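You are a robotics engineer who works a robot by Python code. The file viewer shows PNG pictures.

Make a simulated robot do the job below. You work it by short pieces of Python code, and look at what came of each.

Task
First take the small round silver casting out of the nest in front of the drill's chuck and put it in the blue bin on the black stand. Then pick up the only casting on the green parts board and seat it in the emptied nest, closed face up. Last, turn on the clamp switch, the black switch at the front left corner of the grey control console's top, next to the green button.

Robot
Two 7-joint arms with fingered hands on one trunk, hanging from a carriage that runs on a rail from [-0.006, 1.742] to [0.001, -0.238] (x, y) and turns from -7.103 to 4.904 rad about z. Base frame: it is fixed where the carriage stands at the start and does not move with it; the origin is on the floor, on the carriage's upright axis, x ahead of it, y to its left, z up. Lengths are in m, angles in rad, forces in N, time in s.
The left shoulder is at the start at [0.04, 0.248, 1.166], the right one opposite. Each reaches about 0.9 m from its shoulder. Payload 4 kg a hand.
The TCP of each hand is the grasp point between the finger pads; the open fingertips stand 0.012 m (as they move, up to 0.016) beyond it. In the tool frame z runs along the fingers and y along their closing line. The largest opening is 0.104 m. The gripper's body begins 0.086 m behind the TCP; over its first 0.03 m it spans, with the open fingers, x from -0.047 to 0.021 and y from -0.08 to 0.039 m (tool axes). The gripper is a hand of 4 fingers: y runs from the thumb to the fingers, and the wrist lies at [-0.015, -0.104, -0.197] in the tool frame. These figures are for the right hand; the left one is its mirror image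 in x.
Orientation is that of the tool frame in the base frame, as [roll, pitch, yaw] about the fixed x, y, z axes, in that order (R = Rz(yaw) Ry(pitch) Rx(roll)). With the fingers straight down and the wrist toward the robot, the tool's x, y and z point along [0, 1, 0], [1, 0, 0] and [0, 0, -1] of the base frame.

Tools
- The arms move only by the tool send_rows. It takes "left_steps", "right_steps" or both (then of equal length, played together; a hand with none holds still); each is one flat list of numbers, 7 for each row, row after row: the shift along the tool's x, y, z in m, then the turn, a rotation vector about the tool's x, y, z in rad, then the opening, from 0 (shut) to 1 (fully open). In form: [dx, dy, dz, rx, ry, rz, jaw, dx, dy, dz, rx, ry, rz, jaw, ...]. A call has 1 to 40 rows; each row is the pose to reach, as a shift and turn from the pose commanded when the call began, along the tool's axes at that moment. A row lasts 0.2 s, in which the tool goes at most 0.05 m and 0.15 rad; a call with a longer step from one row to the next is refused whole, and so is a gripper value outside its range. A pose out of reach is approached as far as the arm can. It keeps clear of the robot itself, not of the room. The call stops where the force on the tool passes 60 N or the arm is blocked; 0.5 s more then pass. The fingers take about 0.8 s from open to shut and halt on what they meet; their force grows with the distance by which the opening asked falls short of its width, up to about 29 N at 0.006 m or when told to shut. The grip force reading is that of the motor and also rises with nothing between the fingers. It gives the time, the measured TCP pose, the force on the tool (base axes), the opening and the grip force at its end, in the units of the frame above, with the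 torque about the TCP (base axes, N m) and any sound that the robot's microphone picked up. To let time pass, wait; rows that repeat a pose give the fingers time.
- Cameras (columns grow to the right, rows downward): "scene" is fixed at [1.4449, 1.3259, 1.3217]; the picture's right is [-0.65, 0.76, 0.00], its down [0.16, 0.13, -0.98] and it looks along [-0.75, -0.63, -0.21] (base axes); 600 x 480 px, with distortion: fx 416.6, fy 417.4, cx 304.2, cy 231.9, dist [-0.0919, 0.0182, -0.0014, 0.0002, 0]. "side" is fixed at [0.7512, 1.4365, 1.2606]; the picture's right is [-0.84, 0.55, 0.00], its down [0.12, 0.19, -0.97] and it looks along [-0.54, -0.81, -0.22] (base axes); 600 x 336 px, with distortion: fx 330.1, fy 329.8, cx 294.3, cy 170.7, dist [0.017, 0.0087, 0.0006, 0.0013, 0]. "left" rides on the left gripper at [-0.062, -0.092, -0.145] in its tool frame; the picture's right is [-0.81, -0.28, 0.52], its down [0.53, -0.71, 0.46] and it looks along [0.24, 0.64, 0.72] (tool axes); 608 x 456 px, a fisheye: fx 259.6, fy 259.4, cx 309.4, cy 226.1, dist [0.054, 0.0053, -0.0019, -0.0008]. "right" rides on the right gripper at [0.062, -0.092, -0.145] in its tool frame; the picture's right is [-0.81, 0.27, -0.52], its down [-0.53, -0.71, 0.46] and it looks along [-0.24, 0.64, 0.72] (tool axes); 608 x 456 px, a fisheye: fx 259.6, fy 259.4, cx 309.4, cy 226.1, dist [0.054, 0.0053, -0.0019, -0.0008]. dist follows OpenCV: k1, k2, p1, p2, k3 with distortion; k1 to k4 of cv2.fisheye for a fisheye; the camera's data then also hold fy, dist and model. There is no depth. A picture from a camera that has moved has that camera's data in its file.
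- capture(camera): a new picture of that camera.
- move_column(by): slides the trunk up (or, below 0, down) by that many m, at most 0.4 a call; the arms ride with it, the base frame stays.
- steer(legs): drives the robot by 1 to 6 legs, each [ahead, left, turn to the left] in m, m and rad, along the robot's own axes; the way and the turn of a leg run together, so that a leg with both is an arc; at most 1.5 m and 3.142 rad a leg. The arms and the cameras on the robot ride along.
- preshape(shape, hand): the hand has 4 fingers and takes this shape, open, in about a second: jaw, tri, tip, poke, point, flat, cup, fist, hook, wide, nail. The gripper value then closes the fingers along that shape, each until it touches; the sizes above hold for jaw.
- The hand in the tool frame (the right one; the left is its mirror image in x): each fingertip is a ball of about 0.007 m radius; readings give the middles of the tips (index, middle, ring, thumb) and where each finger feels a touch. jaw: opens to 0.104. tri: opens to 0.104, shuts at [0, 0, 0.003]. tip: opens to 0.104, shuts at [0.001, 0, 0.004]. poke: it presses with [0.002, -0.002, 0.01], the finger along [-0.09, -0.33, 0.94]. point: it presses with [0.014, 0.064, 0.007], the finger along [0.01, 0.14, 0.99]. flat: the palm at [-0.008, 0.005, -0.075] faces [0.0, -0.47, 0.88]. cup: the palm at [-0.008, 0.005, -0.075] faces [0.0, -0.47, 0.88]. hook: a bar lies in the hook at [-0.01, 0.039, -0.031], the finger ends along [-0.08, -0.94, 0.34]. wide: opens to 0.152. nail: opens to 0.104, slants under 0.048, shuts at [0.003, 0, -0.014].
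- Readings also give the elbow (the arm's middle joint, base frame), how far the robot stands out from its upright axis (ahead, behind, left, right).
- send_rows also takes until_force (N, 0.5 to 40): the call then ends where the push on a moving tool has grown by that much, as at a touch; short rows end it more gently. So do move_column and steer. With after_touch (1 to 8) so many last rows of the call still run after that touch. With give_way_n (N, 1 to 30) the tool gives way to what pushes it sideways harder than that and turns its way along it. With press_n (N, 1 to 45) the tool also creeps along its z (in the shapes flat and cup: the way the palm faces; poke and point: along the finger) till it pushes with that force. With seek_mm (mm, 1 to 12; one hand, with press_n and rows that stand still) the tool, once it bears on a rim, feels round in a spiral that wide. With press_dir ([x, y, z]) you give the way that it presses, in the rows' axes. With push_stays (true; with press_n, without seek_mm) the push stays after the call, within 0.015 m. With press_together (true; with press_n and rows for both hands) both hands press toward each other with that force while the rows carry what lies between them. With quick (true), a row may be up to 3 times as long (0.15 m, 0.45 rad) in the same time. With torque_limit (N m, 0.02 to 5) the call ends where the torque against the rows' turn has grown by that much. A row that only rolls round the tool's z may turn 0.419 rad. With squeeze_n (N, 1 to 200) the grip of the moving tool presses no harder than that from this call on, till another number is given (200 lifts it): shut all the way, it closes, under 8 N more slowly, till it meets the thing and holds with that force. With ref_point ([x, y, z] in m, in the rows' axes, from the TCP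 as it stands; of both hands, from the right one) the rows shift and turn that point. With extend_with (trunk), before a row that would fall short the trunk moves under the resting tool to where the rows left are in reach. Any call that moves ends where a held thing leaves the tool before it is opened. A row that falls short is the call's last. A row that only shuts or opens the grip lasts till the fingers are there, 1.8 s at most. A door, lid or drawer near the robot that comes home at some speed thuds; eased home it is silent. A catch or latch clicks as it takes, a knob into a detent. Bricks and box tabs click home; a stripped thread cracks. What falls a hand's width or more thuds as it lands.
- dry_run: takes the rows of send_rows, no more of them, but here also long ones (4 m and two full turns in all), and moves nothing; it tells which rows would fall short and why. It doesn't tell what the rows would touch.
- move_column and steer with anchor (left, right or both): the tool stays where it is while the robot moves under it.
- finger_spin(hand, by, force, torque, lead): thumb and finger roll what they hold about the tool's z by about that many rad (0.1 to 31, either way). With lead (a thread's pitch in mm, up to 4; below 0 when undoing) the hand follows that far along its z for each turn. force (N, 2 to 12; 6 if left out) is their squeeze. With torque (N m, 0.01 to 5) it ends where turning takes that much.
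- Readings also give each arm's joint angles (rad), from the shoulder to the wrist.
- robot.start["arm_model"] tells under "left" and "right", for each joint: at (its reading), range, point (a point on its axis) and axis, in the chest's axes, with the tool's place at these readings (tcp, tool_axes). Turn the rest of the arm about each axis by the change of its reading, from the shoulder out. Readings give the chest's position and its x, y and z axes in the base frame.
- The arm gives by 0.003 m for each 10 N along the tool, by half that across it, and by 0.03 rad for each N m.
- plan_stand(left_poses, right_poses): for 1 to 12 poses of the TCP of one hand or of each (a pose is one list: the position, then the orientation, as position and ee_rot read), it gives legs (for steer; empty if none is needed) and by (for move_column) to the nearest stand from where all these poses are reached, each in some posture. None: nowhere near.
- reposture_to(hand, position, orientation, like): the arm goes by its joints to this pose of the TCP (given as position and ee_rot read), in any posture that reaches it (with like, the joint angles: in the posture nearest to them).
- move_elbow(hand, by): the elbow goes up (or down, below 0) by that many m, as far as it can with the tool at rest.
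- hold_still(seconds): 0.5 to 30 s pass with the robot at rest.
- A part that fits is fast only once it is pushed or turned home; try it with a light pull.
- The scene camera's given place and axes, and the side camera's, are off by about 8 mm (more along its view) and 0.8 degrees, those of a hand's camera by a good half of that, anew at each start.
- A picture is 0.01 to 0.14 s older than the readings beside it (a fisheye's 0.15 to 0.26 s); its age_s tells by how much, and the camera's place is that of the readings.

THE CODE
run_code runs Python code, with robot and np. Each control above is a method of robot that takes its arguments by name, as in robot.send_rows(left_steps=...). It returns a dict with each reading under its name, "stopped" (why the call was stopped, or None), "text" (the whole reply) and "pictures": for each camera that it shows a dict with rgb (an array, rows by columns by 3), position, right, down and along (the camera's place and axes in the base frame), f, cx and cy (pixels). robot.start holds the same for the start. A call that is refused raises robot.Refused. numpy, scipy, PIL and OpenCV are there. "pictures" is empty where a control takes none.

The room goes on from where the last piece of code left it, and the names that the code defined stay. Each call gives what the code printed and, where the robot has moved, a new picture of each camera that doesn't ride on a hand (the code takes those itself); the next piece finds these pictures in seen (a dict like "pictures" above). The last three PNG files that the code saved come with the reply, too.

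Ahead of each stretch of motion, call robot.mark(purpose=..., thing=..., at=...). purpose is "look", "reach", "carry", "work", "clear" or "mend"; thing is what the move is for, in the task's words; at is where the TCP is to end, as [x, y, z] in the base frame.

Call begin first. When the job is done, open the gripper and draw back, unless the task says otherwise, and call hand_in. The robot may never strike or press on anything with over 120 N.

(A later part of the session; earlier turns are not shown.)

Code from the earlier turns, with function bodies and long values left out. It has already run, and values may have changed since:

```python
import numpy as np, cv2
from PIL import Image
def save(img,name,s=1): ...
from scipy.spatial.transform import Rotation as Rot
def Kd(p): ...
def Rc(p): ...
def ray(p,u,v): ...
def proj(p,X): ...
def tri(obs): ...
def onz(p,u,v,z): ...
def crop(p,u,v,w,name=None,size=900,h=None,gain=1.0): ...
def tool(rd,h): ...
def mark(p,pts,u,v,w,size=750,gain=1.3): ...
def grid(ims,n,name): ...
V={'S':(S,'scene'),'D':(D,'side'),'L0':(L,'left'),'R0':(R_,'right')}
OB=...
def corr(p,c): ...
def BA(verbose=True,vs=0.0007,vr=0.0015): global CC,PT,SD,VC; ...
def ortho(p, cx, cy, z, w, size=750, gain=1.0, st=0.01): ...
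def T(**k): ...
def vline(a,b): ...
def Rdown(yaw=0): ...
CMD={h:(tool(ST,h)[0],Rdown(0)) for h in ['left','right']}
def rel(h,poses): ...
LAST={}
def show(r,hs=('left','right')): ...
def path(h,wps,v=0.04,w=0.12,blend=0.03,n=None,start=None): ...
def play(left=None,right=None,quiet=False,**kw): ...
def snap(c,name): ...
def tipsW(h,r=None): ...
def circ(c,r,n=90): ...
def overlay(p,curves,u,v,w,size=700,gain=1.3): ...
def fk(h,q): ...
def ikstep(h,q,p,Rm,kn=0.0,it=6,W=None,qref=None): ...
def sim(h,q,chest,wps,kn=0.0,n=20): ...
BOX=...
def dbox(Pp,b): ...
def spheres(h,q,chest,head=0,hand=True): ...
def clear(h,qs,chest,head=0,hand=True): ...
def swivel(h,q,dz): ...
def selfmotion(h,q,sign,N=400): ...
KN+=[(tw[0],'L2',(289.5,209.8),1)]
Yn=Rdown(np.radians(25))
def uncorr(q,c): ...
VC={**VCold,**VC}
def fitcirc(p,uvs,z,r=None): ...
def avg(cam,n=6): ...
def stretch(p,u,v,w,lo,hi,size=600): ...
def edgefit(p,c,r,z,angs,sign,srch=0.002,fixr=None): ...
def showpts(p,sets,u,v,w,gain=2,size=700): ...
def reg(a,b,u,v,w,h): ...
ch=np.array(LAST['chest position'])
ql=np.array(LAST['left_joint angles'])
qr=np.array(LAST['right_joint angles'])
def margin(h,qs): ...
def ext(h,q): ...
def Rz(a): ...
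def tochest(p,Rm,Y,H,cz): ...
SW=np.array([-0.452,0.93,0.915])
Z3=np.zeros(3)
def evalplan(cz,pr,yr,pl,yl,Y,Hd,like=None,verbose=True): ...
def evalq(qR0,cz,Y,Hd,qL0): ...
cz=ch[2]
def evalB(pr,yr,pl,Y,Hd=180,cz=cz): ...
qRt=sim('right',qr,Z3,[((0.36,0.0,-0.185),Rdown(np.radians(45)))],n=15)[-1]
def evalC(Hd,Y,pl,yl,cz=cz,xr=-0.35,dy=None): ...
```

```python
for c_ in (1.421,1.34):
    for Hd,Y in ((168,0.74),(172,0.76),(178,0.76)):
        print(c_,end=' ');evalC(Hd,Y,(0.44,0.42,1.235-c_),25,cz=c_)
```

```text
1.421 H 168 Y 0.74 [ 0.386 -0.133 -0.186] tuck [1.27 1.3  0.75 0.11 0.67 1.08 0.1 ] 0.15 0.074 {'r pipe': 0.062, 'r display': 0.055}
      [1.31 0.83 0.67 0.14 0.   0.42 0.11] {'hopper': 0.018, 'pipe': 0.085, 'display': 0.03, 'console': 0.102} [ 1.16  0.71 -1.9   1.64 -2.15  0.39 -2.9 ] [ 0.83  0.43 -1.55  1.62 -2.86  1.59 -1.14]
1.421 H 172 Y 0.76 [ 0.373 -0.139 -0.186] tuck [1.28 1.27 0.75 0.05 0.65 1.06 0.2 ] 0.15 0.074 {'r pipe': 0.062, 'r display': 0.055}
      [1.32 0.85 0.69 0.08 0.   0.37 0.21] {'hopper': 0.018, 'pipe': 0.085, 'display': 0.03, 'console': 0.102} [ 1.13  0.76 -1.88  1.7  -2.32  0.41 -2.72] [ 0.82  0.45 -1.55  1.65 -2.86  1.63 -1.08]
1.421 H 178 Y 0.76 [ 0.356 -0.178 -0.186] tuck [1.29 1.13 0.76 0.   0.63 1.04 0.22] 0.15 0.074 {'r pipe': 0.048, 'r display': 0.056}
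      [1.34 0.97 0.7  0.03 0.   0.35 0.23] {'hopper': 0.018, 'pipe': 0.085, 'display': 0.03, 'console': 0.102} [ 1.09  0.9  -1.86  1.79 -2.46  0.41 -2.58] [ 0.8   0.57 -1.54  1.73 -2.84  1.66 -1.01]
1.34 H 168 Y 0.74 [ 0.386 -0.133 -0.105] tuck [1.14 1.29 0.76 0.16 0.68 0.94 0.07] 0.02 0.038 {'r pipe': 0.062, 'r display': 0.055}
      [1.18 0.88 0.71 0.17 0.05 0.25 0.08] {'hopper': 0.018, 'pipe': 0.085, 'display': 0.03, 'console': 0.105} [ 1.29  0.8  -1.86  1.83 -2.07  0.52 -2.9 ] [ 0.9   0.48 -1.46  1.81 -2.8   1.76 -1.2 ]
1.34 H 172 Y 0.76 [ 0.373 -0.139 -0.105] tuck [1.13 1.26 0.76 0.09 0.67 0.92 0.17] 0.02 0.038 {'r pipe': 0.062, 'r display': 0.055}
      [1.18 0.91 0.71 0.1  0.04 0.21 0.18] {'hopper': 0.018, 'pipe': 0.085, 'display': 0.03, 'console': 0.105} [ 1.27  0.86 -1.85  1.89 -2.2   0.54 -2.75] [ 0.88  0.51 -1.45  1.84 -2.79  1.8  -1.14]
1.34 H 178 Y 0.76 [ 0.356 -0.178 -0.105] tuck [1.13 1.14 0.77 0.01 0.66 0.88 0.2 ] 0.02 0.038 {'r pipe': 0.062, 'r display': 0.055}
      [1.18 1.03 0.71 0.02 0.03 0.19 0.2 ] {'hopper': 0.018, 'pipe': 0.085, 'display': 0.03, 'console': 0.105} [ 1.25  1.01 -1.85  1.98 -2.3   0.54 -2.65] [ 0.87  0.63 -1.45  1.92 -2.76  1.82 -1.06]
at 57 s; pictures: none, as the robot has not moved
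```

```python
pl=np.array([0.44,0.42,1.235]);pr=np.array([0.385,-0.11,1.235]);Rr45=Rdown(np.radians(48))
CMD['left']=(np.array([0.4843,0.0337,0.9554]),Yn)
psl=path('left',[((0.478,0.045,1.03),Yn,0.40),(pl,Yn,0.40)],v=0.042,blend=0.04,n=15)
psr=path('right',[(pr,Rr45,0.45)],v=0.042,n=15)
print(robot.dry_run(left_steps=rel('left',psl),right_steps=rel('right',psr))['text'])
print(clear('left',sim('left',ql,ch,[(p,Rm) for p,Rm,_ in psl],n=2),ch),clear('right',sim('right',qr,ch,[(p,Rm) for p,Rm,_ in psr],n=2),ch))
robot.mark(purpose='clear',thing='hands up from the nest and the bin',at=pl.tolist())
r=play(left=psl,right=psr);print(r['stands out'])
ql=np.array(r['left_joint angles']);qr=np.array(r['right_joint angles']);ch=np.array(r['chest position'])
res={}
for h in np.linspace(0,np.radians(170),25):
    for hd,q in (('right',qr),('left',ql)):
        for k,v in clear(hd,[q],ch,h).items(): res[hd[0]+' '+k]=min(res.get(hd[0]+' '+k,9),v)
print(res)
```

```text
every row is in reach
left fingertips at the last pose, as now bent (base frame): [[0.464, 0.432, 1.23], [0.431, 0.427, 1.282], [0.422, 0.44, 1.29], [0.412, 0.408, 1.231]]
right fingertips at the last pose, as now bent (base frame): [[0.403, -0.088, 1.231], [0.387, -0.119, 1.282], [0.397, -0.132, 1.291], [0.363, -0.133, 1.232]]
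{'hopper': 0.073, 'drill': 0.086, 'clamp': 0.017, 'chute': 0.122} {}
stopped None clock 60.0 chest [0.0012, 0.0002, 1.4203] base [0.0001, -0.0006, -0.002]
left {'position': [0.4386, 0.4199, 1.235], 'ee_rot': [3.141, -0.002, 2.009], 'wrist_force': [-0.1, 0.1, -0.2], 'moment': [-0.03, 0.01, 0.05], 'finger_gap': 0.0416, 'grasp_force': 0.1, 'shape': 'tip', 'fingertips': [[0.0004, 0.0281, 0.0048], [0.0097, -0.0037, -0.0471], [0.025, -0.0074, -0.0555], [0.0002, -0.0293, 0.0034]], 'joint angles': [0.635, 1.742, -0.653, 2.311, 1.061, -1.196, 1.218], 'elbow': [0.0391, 0.5718, 1.4667]}
right {'position': [0.3836, -0.1101, 1.2346], 'ee_rot': [-3.136, 0.003, 2.406], 'wrist_force': [0.3, -0.5, 0.4], 'moment': [0.01, 0.01, -0.01], 'finger_gap': 0.0466, 'grasp_force': 0.1, 'shape': 'tip', 'fingertips': [[0.0002, 0.0299, 0.0044], [-0.0089, -0.0037, -0.0476], [-0.0255, -0.0071, -0.0556], [0.0003, -0.0311, 0.0031]], 'joint angles': [1.651, 1.131, -1.609, 2.447, -1.859, 1.007, -2.567], 'elbow': [0.2048, -0.5289, 1.4325]}
{"left joints allow a turn about the tool's z of": [3.84, -0.873], "right joints allow a turn about the tool's z of": [0.349, -0.175]}
[0.49, 0.094, 0.646, 0.593]
{'l hopper': 0.107, 'l display': 0.144, 'r hopper': 0.113}
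at 60 s; pictures: scene, side
```

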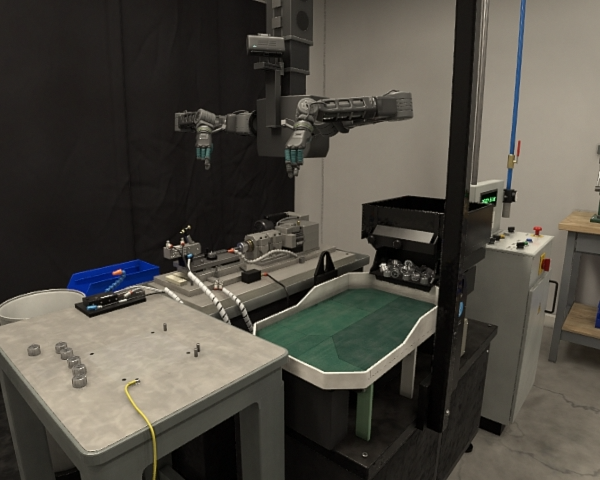

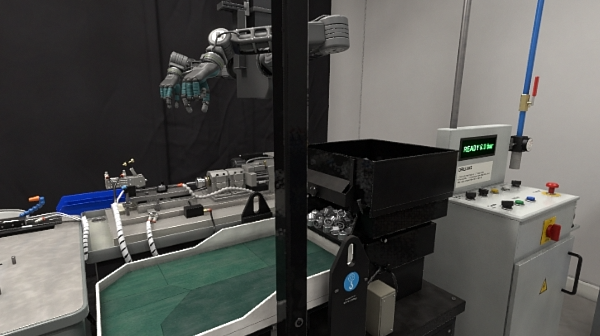

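```python
robot.mark(purpose='reach',thing='clamp switch on the console',at=[-0.452,0.93,0.92])
r=robot.steer(legs=[[0,0,float(np.radians(170))]]);show(r)
a=snap('right','R8');b=snap('left','L11')
save(a['rgb'],'a.png',2);save(b['rgb'],'b.png',2)
```

```text
stopped None clock 67.3 chest [0.0012, 0.0003, 1.4203] base [-0.0012, -0.0015, 2.944]
left {'position': [-0.5132, -0.3249, 1.2341], 'ee_rot': [3.14, -0.003, -1.331], 'wrist_force': [0.7, -0.5, -1.0], 'moment': [-0.01, -0.01, 0.0], 'finger_gap': 0.0416, 'grasp_force': 0.0, 'shape': 'tip', 'fingertips': [[0.0004, 0.0281, 0.0048], [0.0097, -0.0037, -0.0471], [0.025, -0.0074, -0.0555], [0.0002, -0.0293, 0.0034]], 'joint angles': [0.635, 1.74, -0.653, 2.313, 1.059, -1.197, 1.22], 'elbow': [-0.1532, -0.553, 1.4673]}
right {'position': [-0.3551, 0.1833, 1.2353], 'ee_rot': [3.14, -0.002, -0.932], 'wrist_force': [-0.6, 0.4, -0.8], 'moment': [0.04, 0.02, 0.01], 'finger_gap': 0.0466, 'grasp_force': 0.1, 'shape': 'tip', 'fingertips': [[0.0002, 0.0299, 0.0044], [-0.0089, -0.0037, -0.0476], [-0.0255, -0.0071, -0.0556], [0.0003, -0.0311, 0.0031]], 'joint angles': [1.648, 1.136, -1.609, 2.447, -1.857, 0.998, -2.569], 'elbow': [-0.0962, 0.5613, 1.4294]}
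at 67 s; pictures: scene, side, a.png, b.png
```

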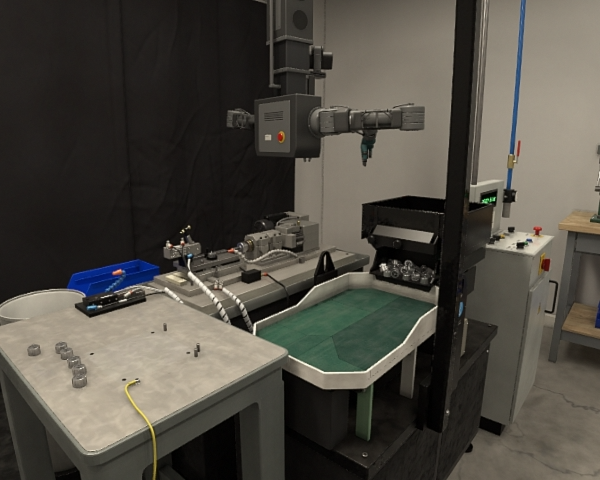

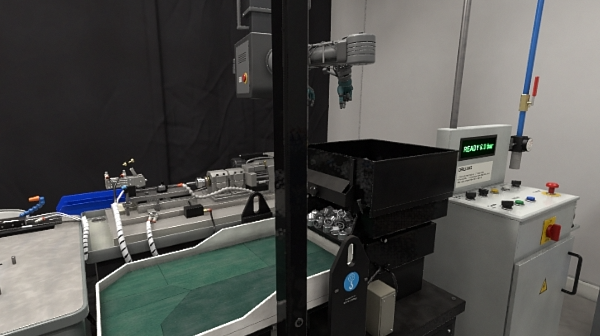

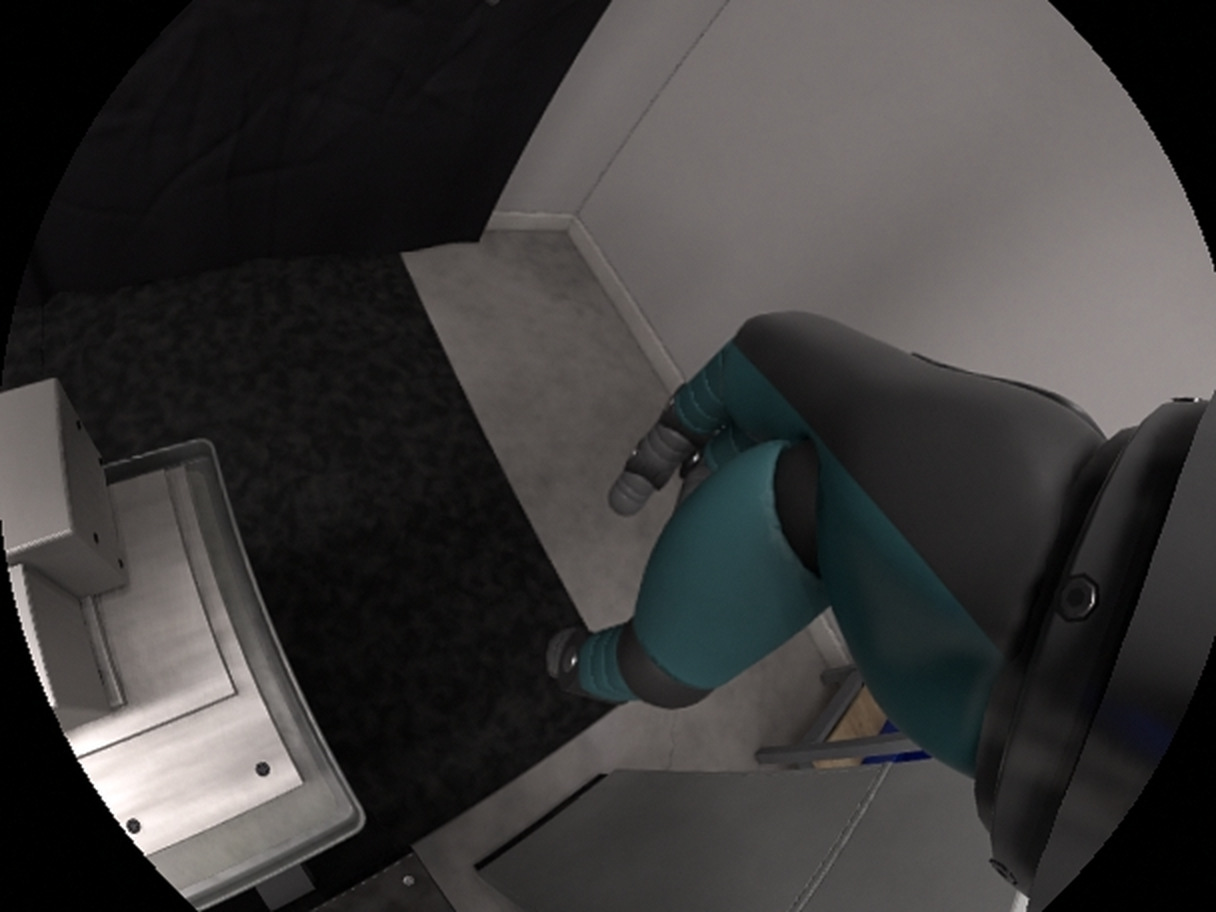

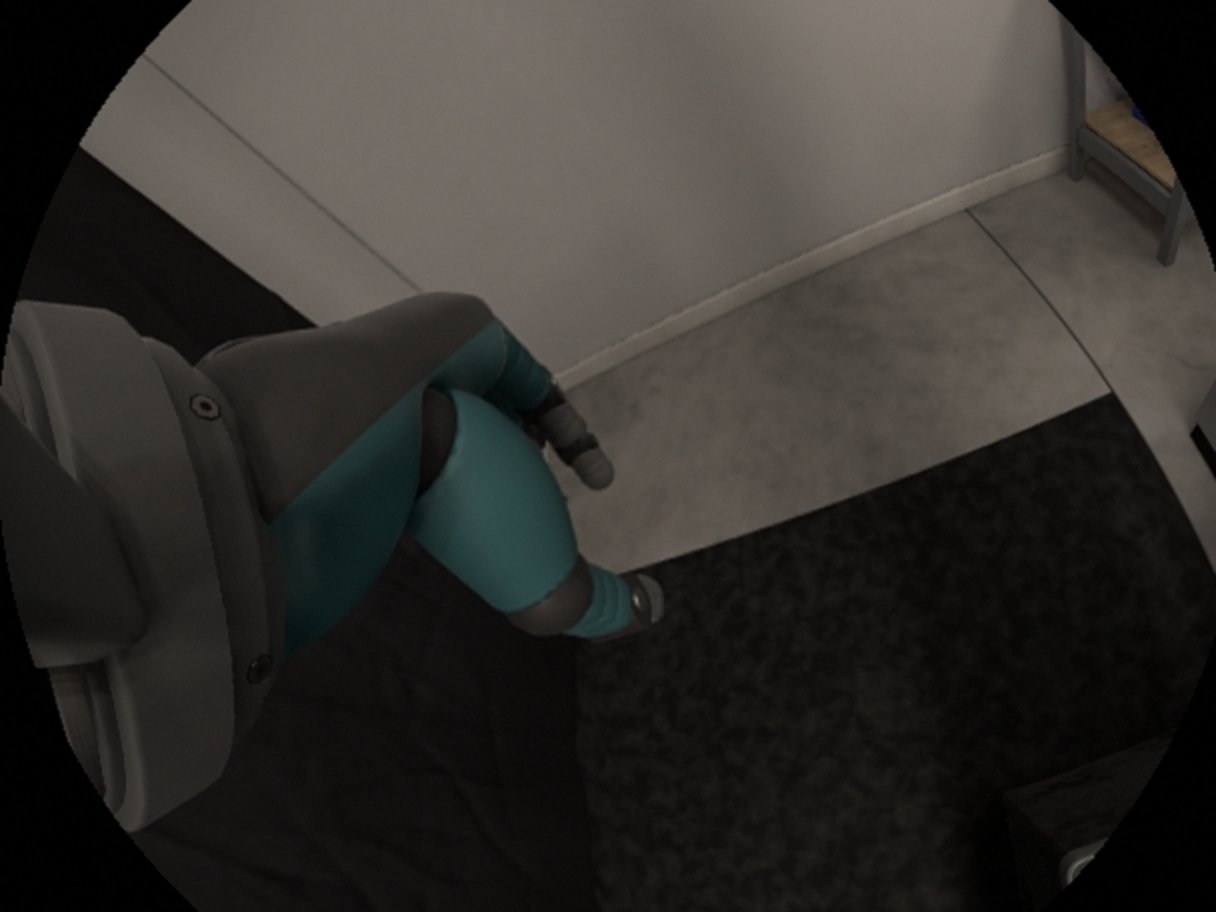

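```python
s11=avg('scene',5);d11=avg('side',5);tw=tipsW('right')
grid([mark(s11,tw,366,155,18,500,1.5),mark(d11,tw,344,98,18,500,1.5),crop(s11,480,180,28,size=500,gain=1.3),crop(d11,455,125,28,size=500,gain=1.3),crop(s11,480,40,28,size=500,gain=1.3),crop(d11,462,30,28,size=500,gain=1.3)],2,'a.png')
print(proj(s11,tw),proj(d11,tw))
```

```text
[[363.0631 163.6372]
 [365.702  153.4487]
 [369.155  151.88  ]
 [363.9115 163.9395]] [[343.5676 106.0178]
 [344.3955  95.2966]
 [347.7129  93.5981]
 [340.9083 105.9687]]
at 67 s; pictures: a.png
```

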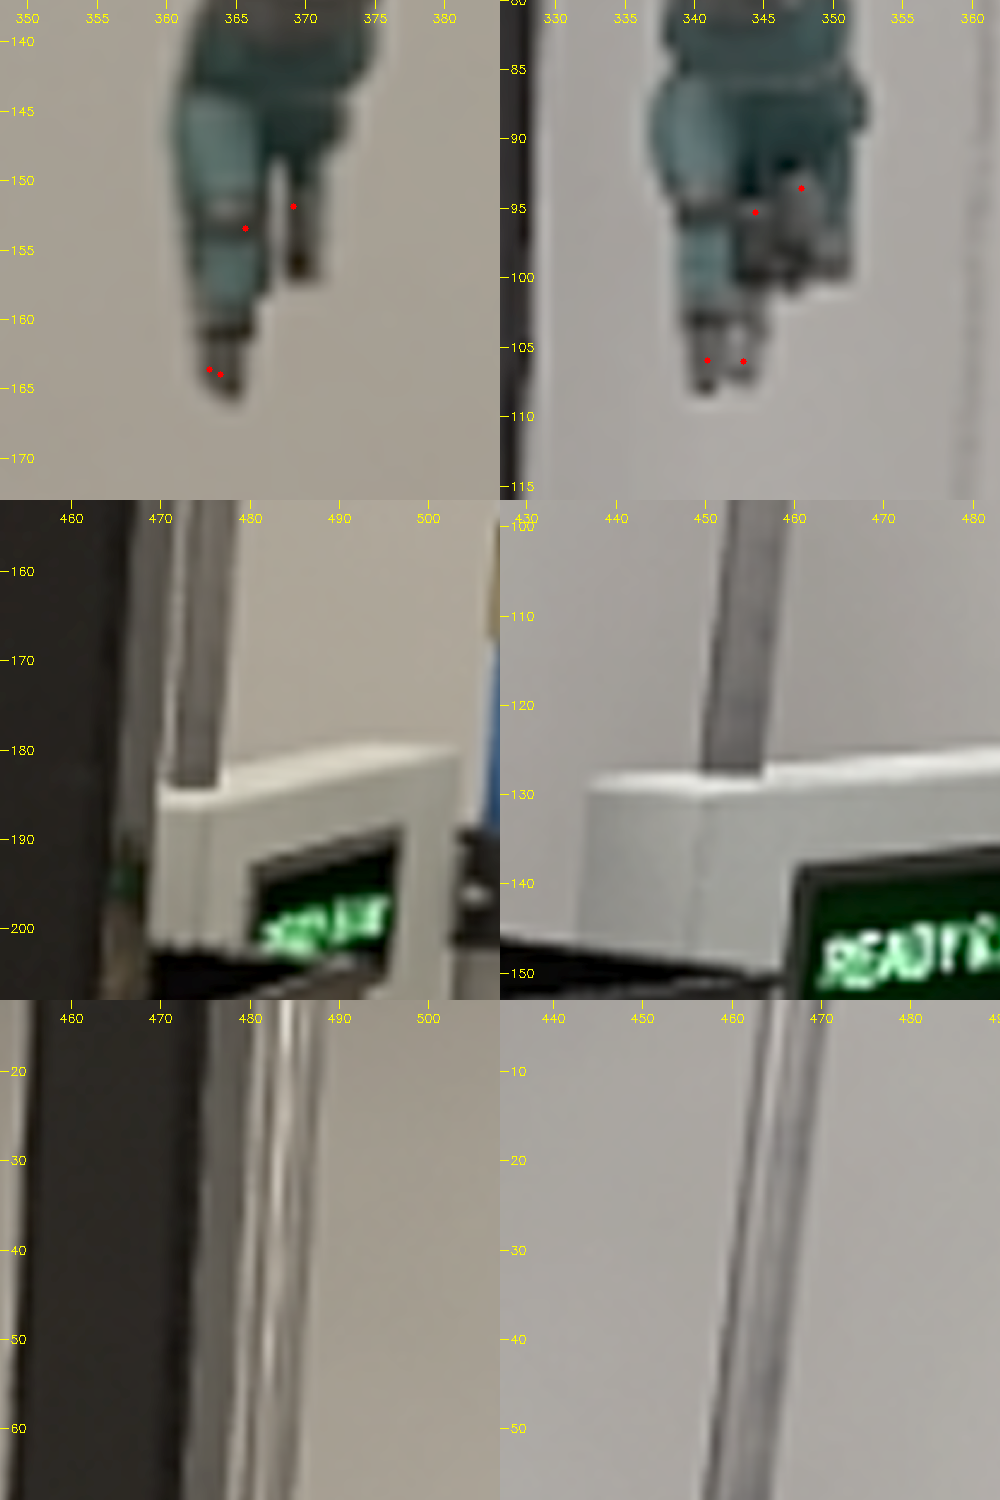

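```python
print('pipe',T(S=(473.2,184),D=(453,127.8)),vline((VC['S'],483.7,30),(VC['D'],464.3,28)))
print('display FL',T(S=(475,186.3),D=(449.5,130)),'BL',onz(VC['D'],437,129,1.155))
print('sw',PT['sw'],'green',PT['green'],'corner',PT['cornFL'],'hop',T(S=(494,204),D=(458,150.5)))
```

```text
pipe (array([-0.4638,  0.7018,  1.1585]), [0.0006, 0.0006]) [-0.4628  0.7023]
display FL (array([-0.3894,  0.7348,  1.1558]), [0.0004, 0.0004]) BL [-0.3925  0.6824  1.155 ]
sw [-0.4538  0.9287  0.9258] green [-0.5269  0.9339  0.9159] corner [-0.3988  0.9961  0.8939] hop (array([-0.2403,  0.8629,  1.1075]), [0.0005, 0.0005])
at 67 s; pictures: none, as the robot has not moved
```

```python
BOX['pipe']=((-0.477,0.688,1.0),(-0.449,0.716,3));BOX['display']=((-0.88,0.675,0.8),(-0.385,0.74,1.16))
print('plinth',onz(VC['R8'],238,434,0),onz(VC['R8'],302,387,0))
for Y in (0.3,0.36,0.42):
    q=dict(VC['R8']);q['position']=q['position']+[0,Y,0]
    print(Y,proj(q,[[-0.463,0.702,z] for z in (1.16,1.22,1.28,1.34)]).round(0).tolist())
```

```text
plinth [-0.4239  0.6949  0.    ] [-0.8612  0.6946 -0.    ]
0.3 [[423.0, 415.0], [467.0, 415.0], [520.0, 411.0], [582.0, 400.0]]
0.36 [[403.0, 379.0], [447.0, 375.0], [502.0, 366.0], [568.0, 350.0]]
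0.42 [[379.0, 338.0], [422.0, 328.0], [478.0, 312.0], [545.0, 288.0]]
at 67 s; pictures: none, as the robot has not moved
```

```python
H=LAST['robot x, y, heading'][2];dlt=np.array([-0.0015,0.76,0]);lg=Rz(-H)@dlt
r=robot.steer(legs=[[float(lg[0]),float(lg[1]),0.0]]);show(r)
a=snap('right','R9');save(a['rgb'],'a.png',2)
```

```text
stopped None clock 71.5 chest [-0.0043, 0.7643, 1.4198] base [-0.0066, 0.7697, 2.949]
left {'position': [-0.5129, 0.4342, 1.2357], 'ee_rot': [3.141, -0.001, -1.323], 'wrist_force': [-0.2, 0.1, 0.2], 'moment': [-0.02, 0.0, 0.02], 'finger_gap': 0.0416, 'grasp_force': 0.1, 'shape': 'tip', 'fingertips': [[0.0004, 0.0281, 0.0048], [0.0097, -0.0037, -0.0471], [0.025, -0.0074, -0.0555], [0.0002, -0.0293, 0.0034]], 'joint angles': [0.635, 1.74, -0.653, 2.313, 1.059, -1.197, 1.22], 'elbow': [-0.1497, 0.2091, 1.4635]}
right {'position': [-0.3586, 0.9438, 1.2345], 'ee_rot': [3.138, -0.003, -0.926], 'wrist_force': [-0.6, -0.2, -0.8], 'moment': [0.02, 0.03, 0.02], 'finger_gap': 0.0466, 'grasp_force': 0.1, 'shape': 'tip', 'fingertips': [[0.0002, 0.0299, 0.0044], [-0.0089, -0.0037, -0.0476], [-0.0255, -0.0071, -0.0556], [0.0003, -0.0311, 0.0031]], 'joint angles': [1.648, 1.136, -1.609, 2.447, -1.857, 0.997, -2.569], 'elbow': [-0.1008, 1.3219, 1.4314]}
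at 72 s; pictures: scene, side, a.png
```

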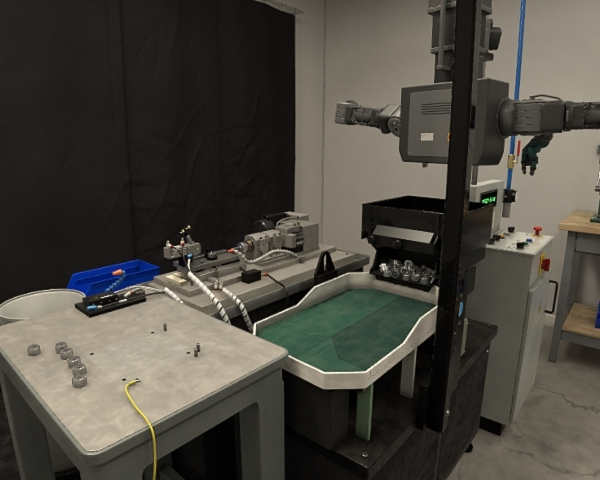

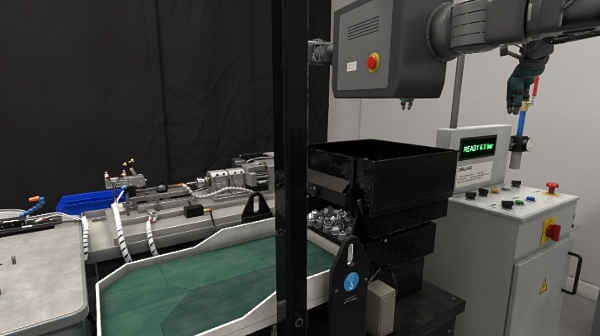

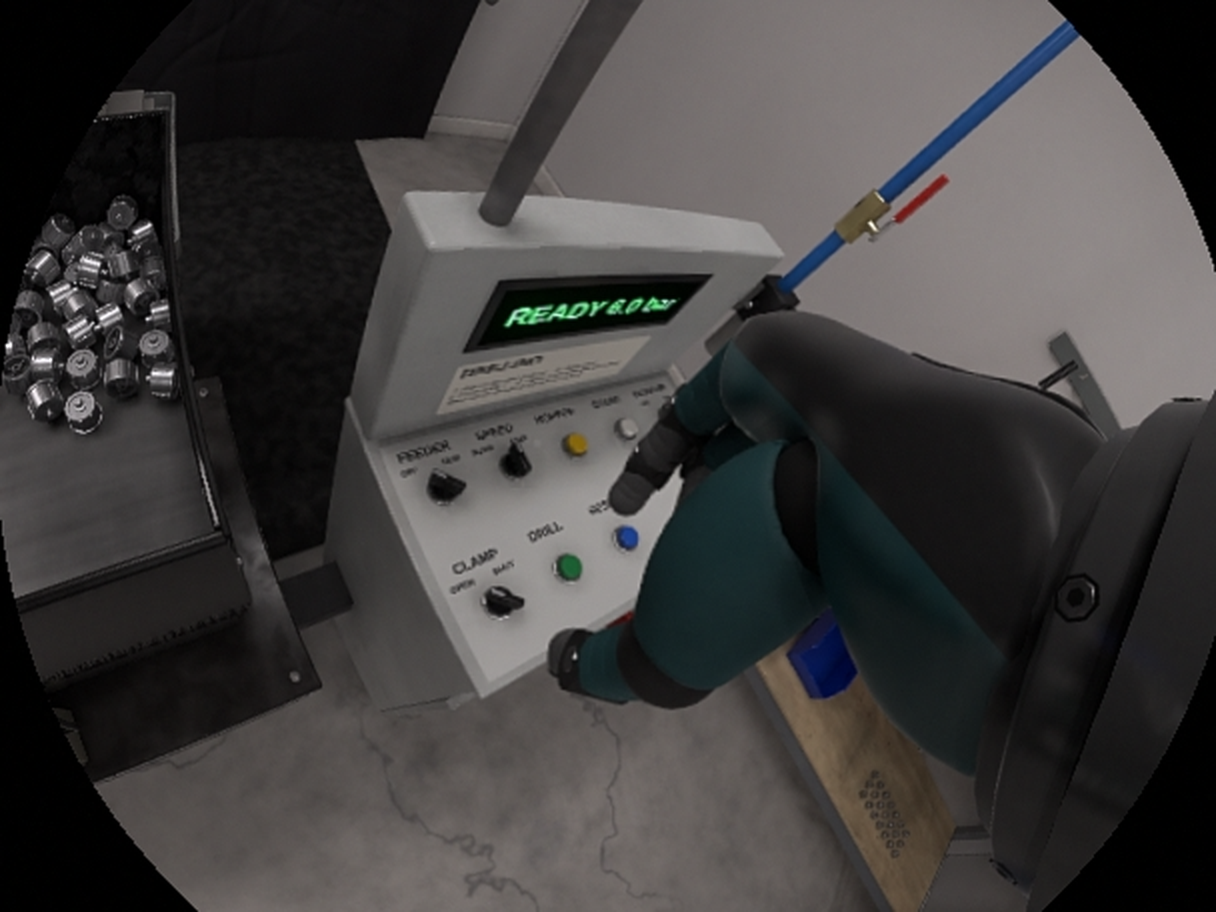

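```python
a=avg('right',8);VC['R9']['rgb']=a['rgb']
pp=np.array([PT[n] for n in ('sw','green','bluebtn','cornFL','sw4','reg')])
grid([mark(a,pp,262,295,35,700,1.3),crop(a,85,275,60,size=700,gain=2)],2,'a.png')
# notice, rectified on the display's front plane
size=(900,500);xs=np.linspace(-0.43,-0.80,size[0]);zs=np.linspace(1.16,0.90,size[1]);X,Zz=np.meshgrid(xs,zs)
uv=proj(a,np.stack([X.ravel(),np.full(X.size,0.738),Zz.ravel()],1)).astype(np.float32).reshape(size[1],size[0],2)
Image.fromarray(cv2.remap(a['rgb'],uv[...,0],uv[...,1],cv2.INTER_CUBIC)).save('b.png')
grid([ortho(a,-0.47,0.91,0.897,0.09,size=700,st=0.02,gain=1.2),ortho(a,-0.455,0.93,0.923,0.04,size=700,st=0.01,gain=2)],2,'c.png')
```

```text
at 72 s; pictures: a.png, b.png, c.png
```

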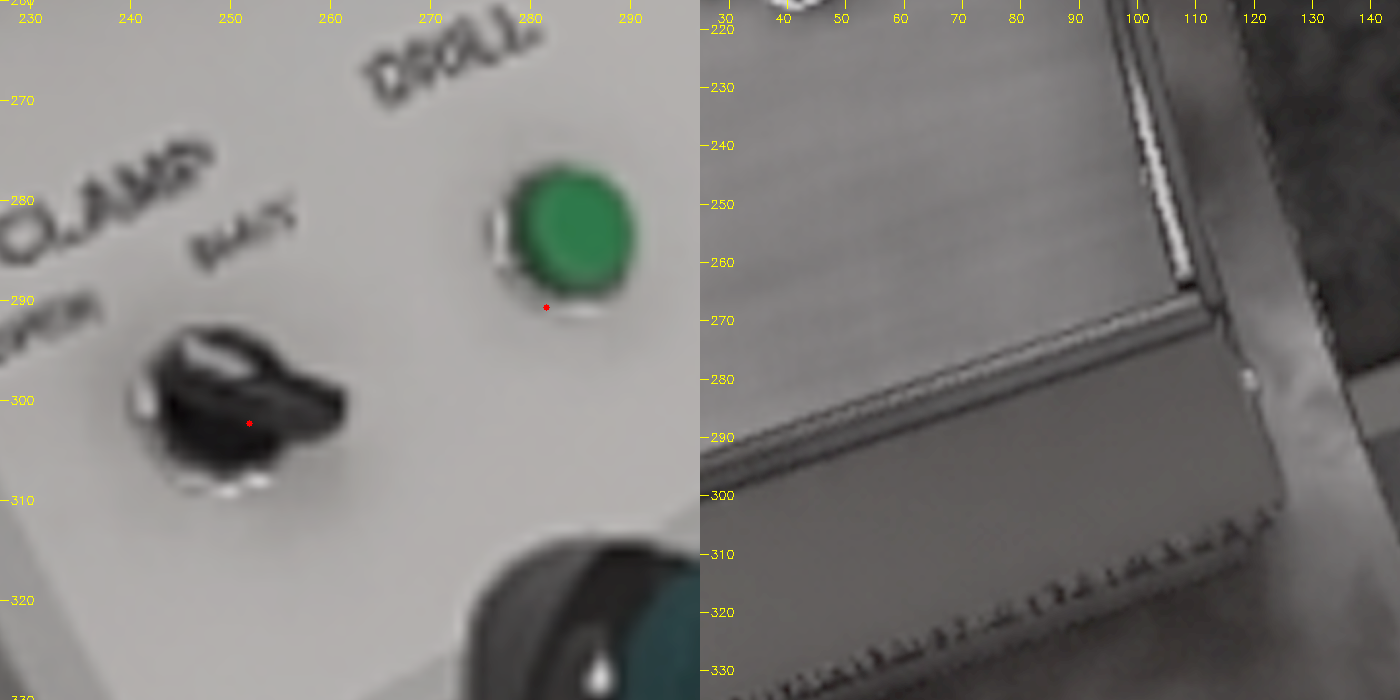

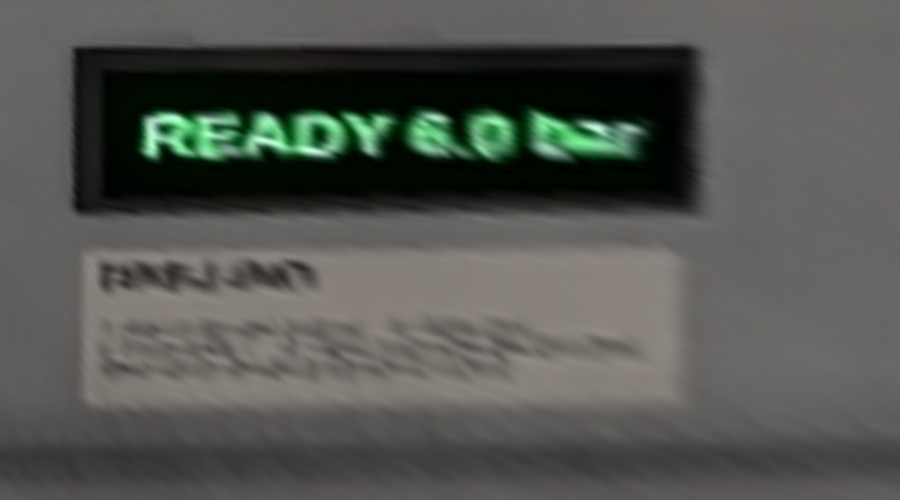

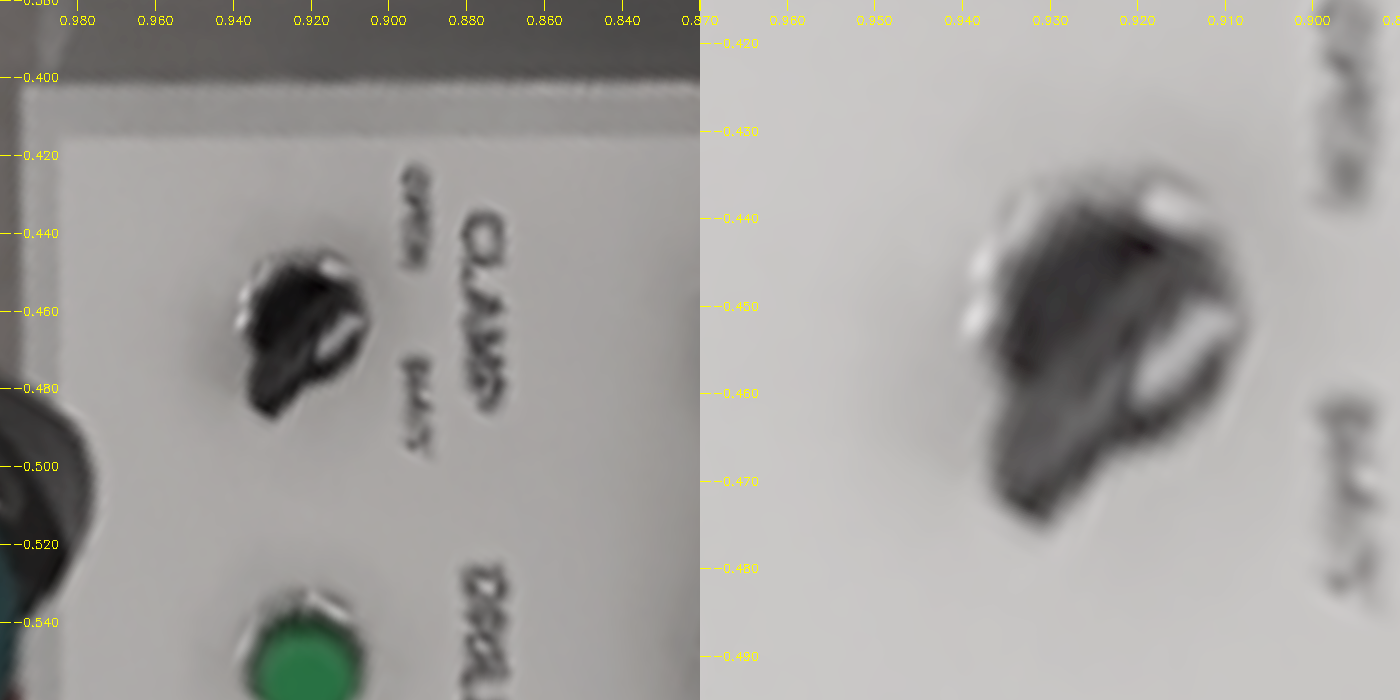

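```python
OB['sw']={'S':(520.3,242.2),'D':(507.2,200.8),'R9':(253.3,298.6)}
OB['green']={'S':(525,241.9),'D':(518.8,201),'R9':(285.3,283)}
OB['bluebtn']={'S':(528.6,238.9),'D':(530.2,197.2),'R9':(313.7,268.6)}
OB['pipe']={'S':(473.2,184),'D':(453,127.8),'R9':(248,107,1)}
OB['hopc']={'S':(494,204),'D':(458,150.5),'R9':(112,266.5,1.5)}
OB['cornFL']['R9']=(241,348,1)
tw=tipsW('right')
KN+=[(np.array([-0.3551,0.1833,1.2353])+Rot.from_euler('xyz',[3.14,-0.002,-0.932]).as_matrix()@[0.0002,0.0299,0.0044],'D',(343.5,106),.5),
     (np.array([-0.3551,0.1833,1.2353])+Rot.from_euler('xyz',[3.14,-0.002,-0.932]).as_matrix()@[0.0003,-0.0311,0.0031],'D',(340.8,106.3),.5),
     (np.array([-0.3551,0.1833,1.2353])+Rot.from_euler('xyz',[3.14,-0.002,-0.932]).as_matrix()@[0.0003,-0.0311,0.0031],'S',(364.2,164),.5)]
for v in ('L6','R8','L11'): V.pop(v,None)
VCold=dict(VC);BA(verbose=False,vs=0.0012,vr=0.003);VC={**VCold,**VC}
for n in ['sw','green','bluebtn','pipe','hopc','cornFL']: print(n,PT[n],(SD[n]*1000).round(1))
SW=np.array([PT['sw'][0],PT['sw'][1],0.922])
CMD['right']=tool(LAST,'right');CMD['left']=tool(LAST,'left')
Y0=Rdown(np.radians(225))
t=robot.dry_run(right_steps=rel('right',[(SW+[0,0,0.06],Y0,.35),(SW,Y0,.35)]+[(SW,Rdown(np.radians(225-a)),0) for a in (25,50,75,100)]+[(SW+[0,0,0.1],Rdown(np.radians(135)),0.35)]));print(t['text'])
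BOX['hopper']=((-0.27,0.44,0.7),(0.125,0.868,1.108))
H=LAST['robot x, y, heading'][2];ch=np.array(LAST['chest position']);qr=np.array(LAST['right_joint angles'])
tc=lambda p,Rm:(Rz(-H)@(np.array(p)-ch),Rz(-H)@Rm)
qa=sim('right',qr,Z3,[tc(SW+[0,0,0.06],Y0),tc(SW,Y0)],n=10);qb=sim('right',qa[-1],Z3,[tc(SW,Rdown(np.radians(125)))],n=12)
print(margin('right',qa),margin('right',qb),clear('right',qa,ch,H,hand=False),clear('right',qb,ch,H,hand=False))
```

```text
sw [-0.4593  0.9257  0.9267] [3.  1.8 2.4]
green [-0.5456  0.9255  0.9122] [3.6 1.9 2.6]
bluebtn [-0.6298  0.9252  0.9124] [4.4 2.1 2.8]
pipe [-0.4671  0.6986  1.1589] [3.6 2.8 1.9]
hopc [-0.2551  0.8532  1.1069] [2.3 1.9 1.8]
cornFL [-0.4039  0.994   0.894 ] [3.4 1.9 2.4]
every row is in reach
right fingertips at the last pose, as now bent (base frame): [[-0.48, 0.948, 1.019], [-0.449, 0.931, 1.07], [-0.436, 0.94, 1.079], [-0.437, 0.905, 1.02]]
[1.37 1.08 0.69 0.1  0.61 1.05 0.22] [1.92 0.75 0.8  0.73 0.   0.32 0.46] {'hopper': 0.083, 'console': 0.112} {'hopper': 0.037, 'pipe': 0.069, 'display': 0.045, 'console': 0.109}
at 72 s; pictures: scene, side
```

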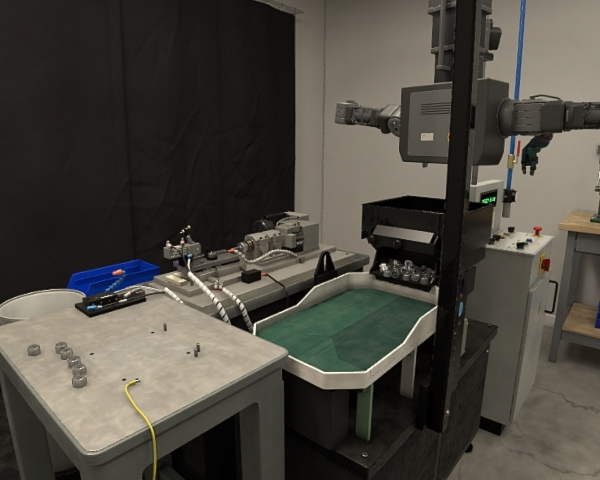

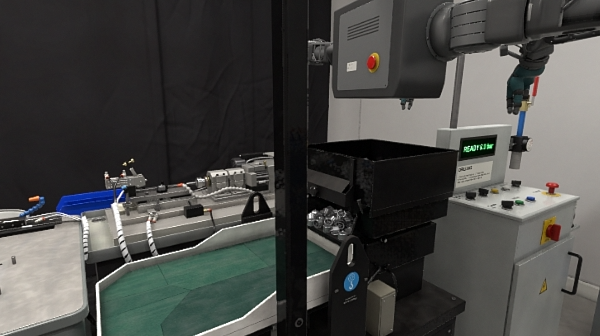

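```python
robot.mark(purpose='reach',thing='clamp switch on the console',at=SW.round(3).tolist())
ps=path('right',[(SW+[0.005,0,0.12],Y0,0.36),(SW+[0,0,0.05],Y0,0.32)],v=0.04,blend=0.03)
r=play(right=ps)
snap('right','R10');a=avg('right',6);VC['R10']['rgb']=a['rgb'];save(a['rgb'],'b.png',2)
pp=np.vstack([[PT[n] for n in ('sw','green','bluebtn','cornFL')],tipsW('right')])
d12=avg('side',5);s12=avg('scene',5)
grid([mark(a,pp,275,300,40,700,1.8),ortho(a,-0.459,0.926,0.9267,0.035,size=700,st=0.005,gain=2.2),mark(d12,pp,508,193,22,700,1.4),mark(s12,pp,520,236,18,700,1.4)],2,'a.png')
```

```text
stopped None clock 74.0 chest [-0.0029, 0.7641, 1.4192] base [-0.0066, 0.7701, 2.949]
right {'position': [-0.4589, 0.9261, 0.9724], 'ee_rot': [-3.137, -0.004, -0.791], 'wrist_force': [-0.1, 0.1, -0.2], 'moment': [0.01, -0.02, 0.0], 'finger_gap': 0.035, 'grasp_force': 0.0, 'shape': 'tip', 'fingertips': [[0.0006, 0.0246, 0.0038], [-0.0089, -0.0037, -0.0476], [-0.0255, -0.0071, -0.0556], [-0.0004, -0.0236, 0.0024]], 'joint angles': [1.225, 0.745, -1.838, 1.789, -2.176, 0.531, -2.798], 'elbow': [-0.1888, 1.2548, 1.3227]}
{"right joints allow a turn about the tool's z of": [6.283, 0.0]}
at 74 s; pictures: scene, side, b.png, a.png
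```

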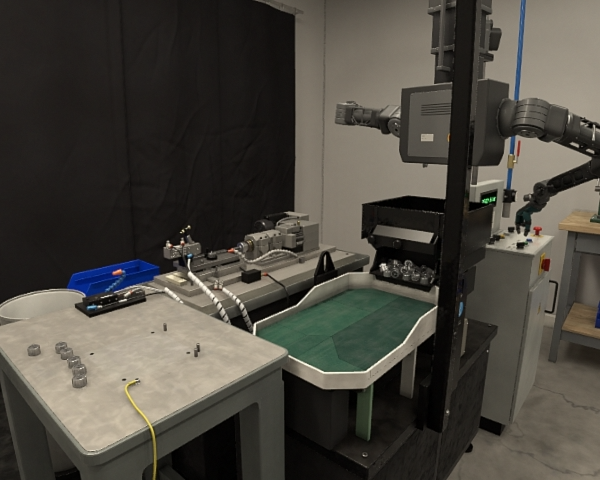

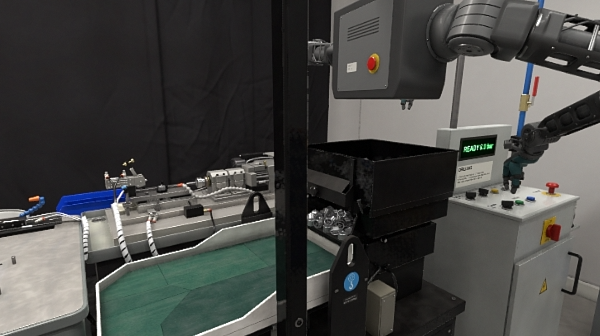

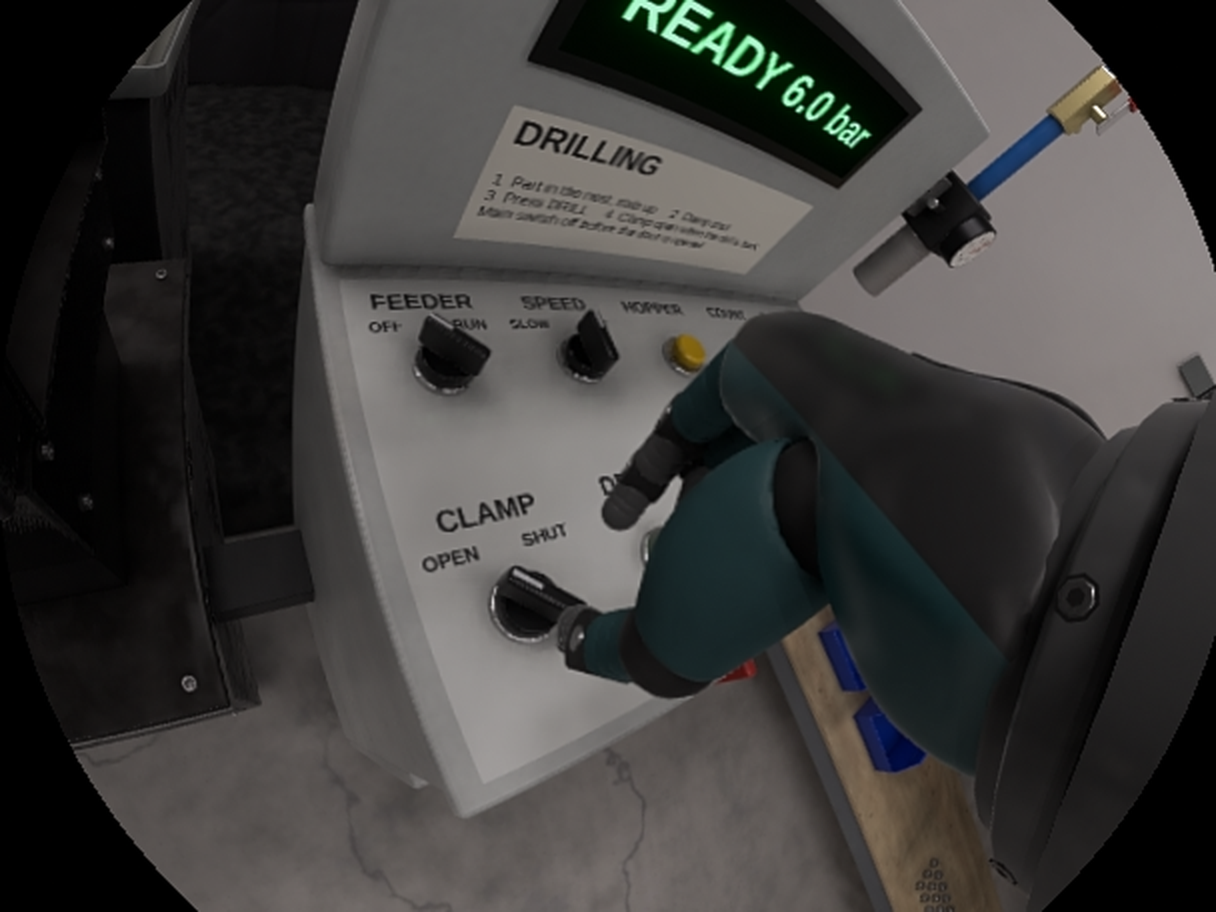

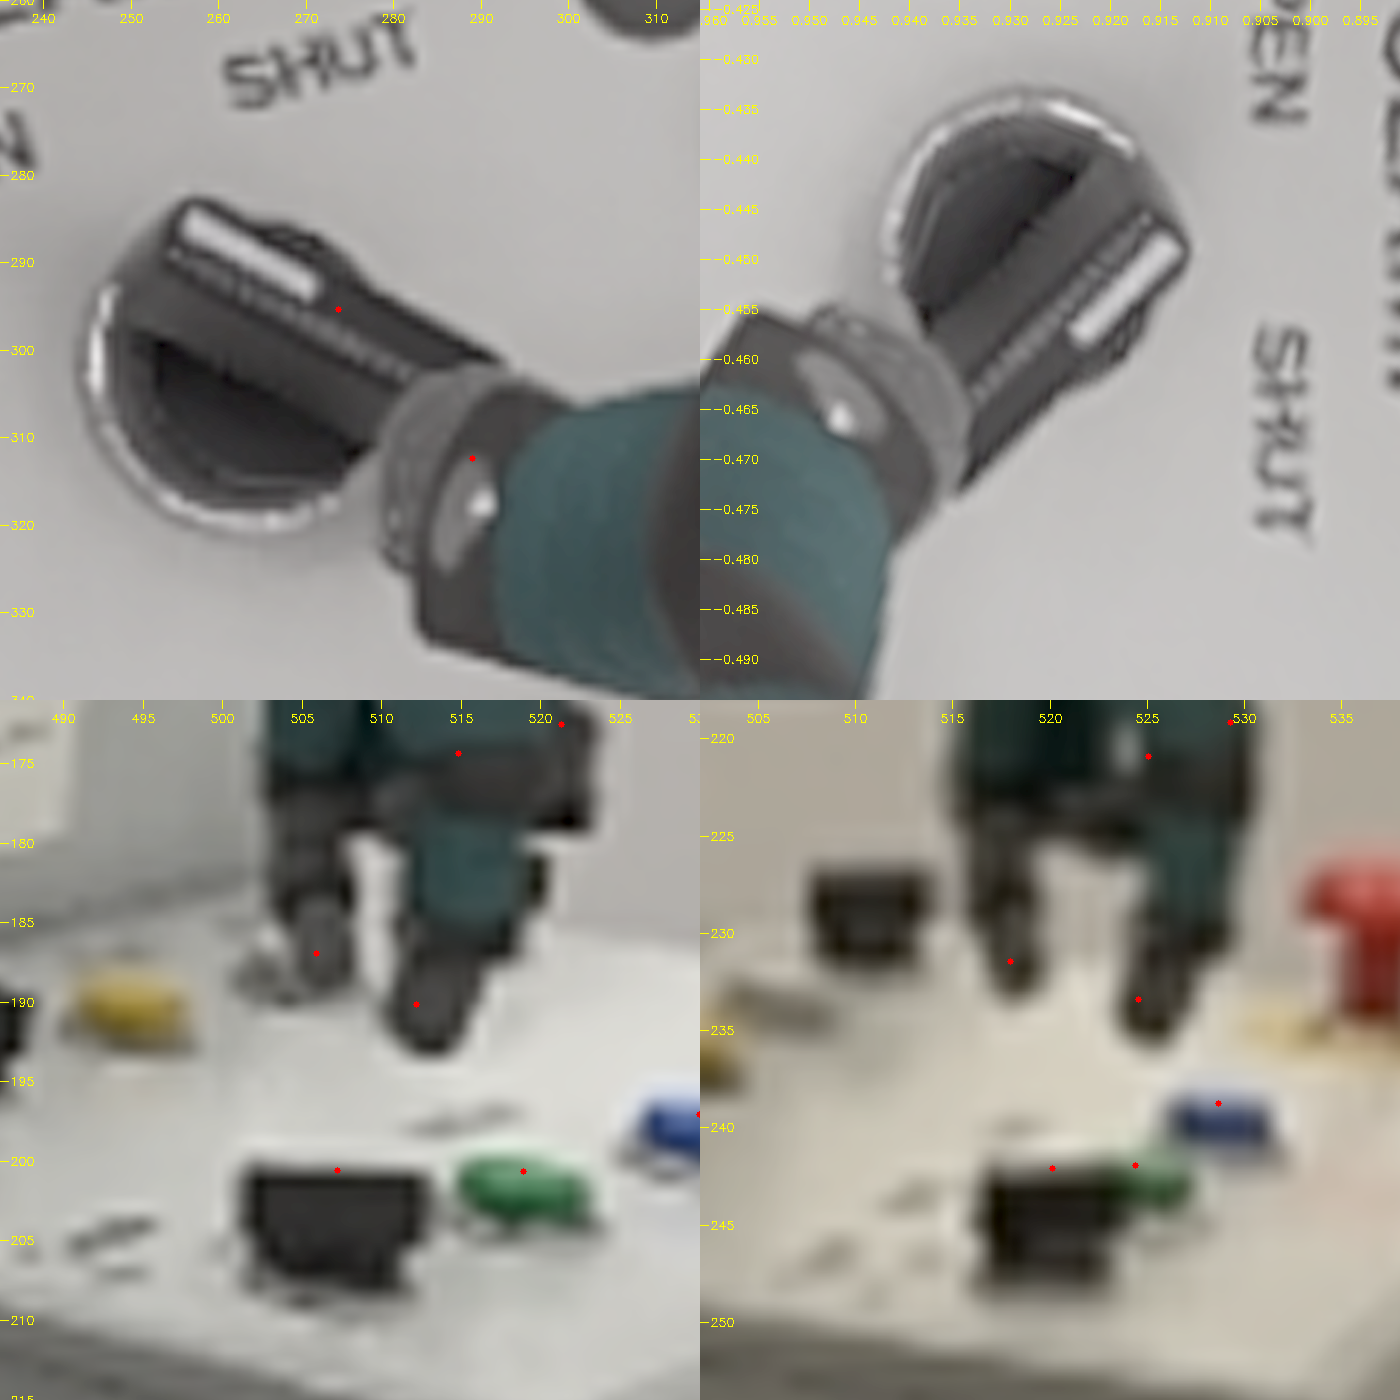

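```python
bez=[(244.6,301),(246.5,310),(253.5,317.8),(263,320.6),(272,319),(246.8,292.5)]
for z in (0.897,0.900,0.903): print(z,fitcirc(a,bez,z))
print('white',[onz(a,*uv,0.9267) for uv in ((256.2,284.6),(271,292.7))])
print('white tri',tri([(a,263.6,288.7),(VC['R9'],248.6,295.5)]))
```

```text
0.897 (array([-0.4617,  0.9258,  0.0169]), np.float64(0.00035392333872450235))
0.9 (array([-0.4604,  0.926 ,  0.0167]), np.float64(0.0003490118048892314))
0.903 (array([-0.459 ,  0.9263,  0.0165]), np.float64(0.0003441002710583077))
white [array([-0.4482,  0.9134,  0.9267]), array([-0.4579,  0.923 ,  0.9267])]
white tri (array([-0.4619,  0.9156,  0.9082]), [0.0002, 0.0002])
at 74 s; pictures: none, as the robot has not moved
```

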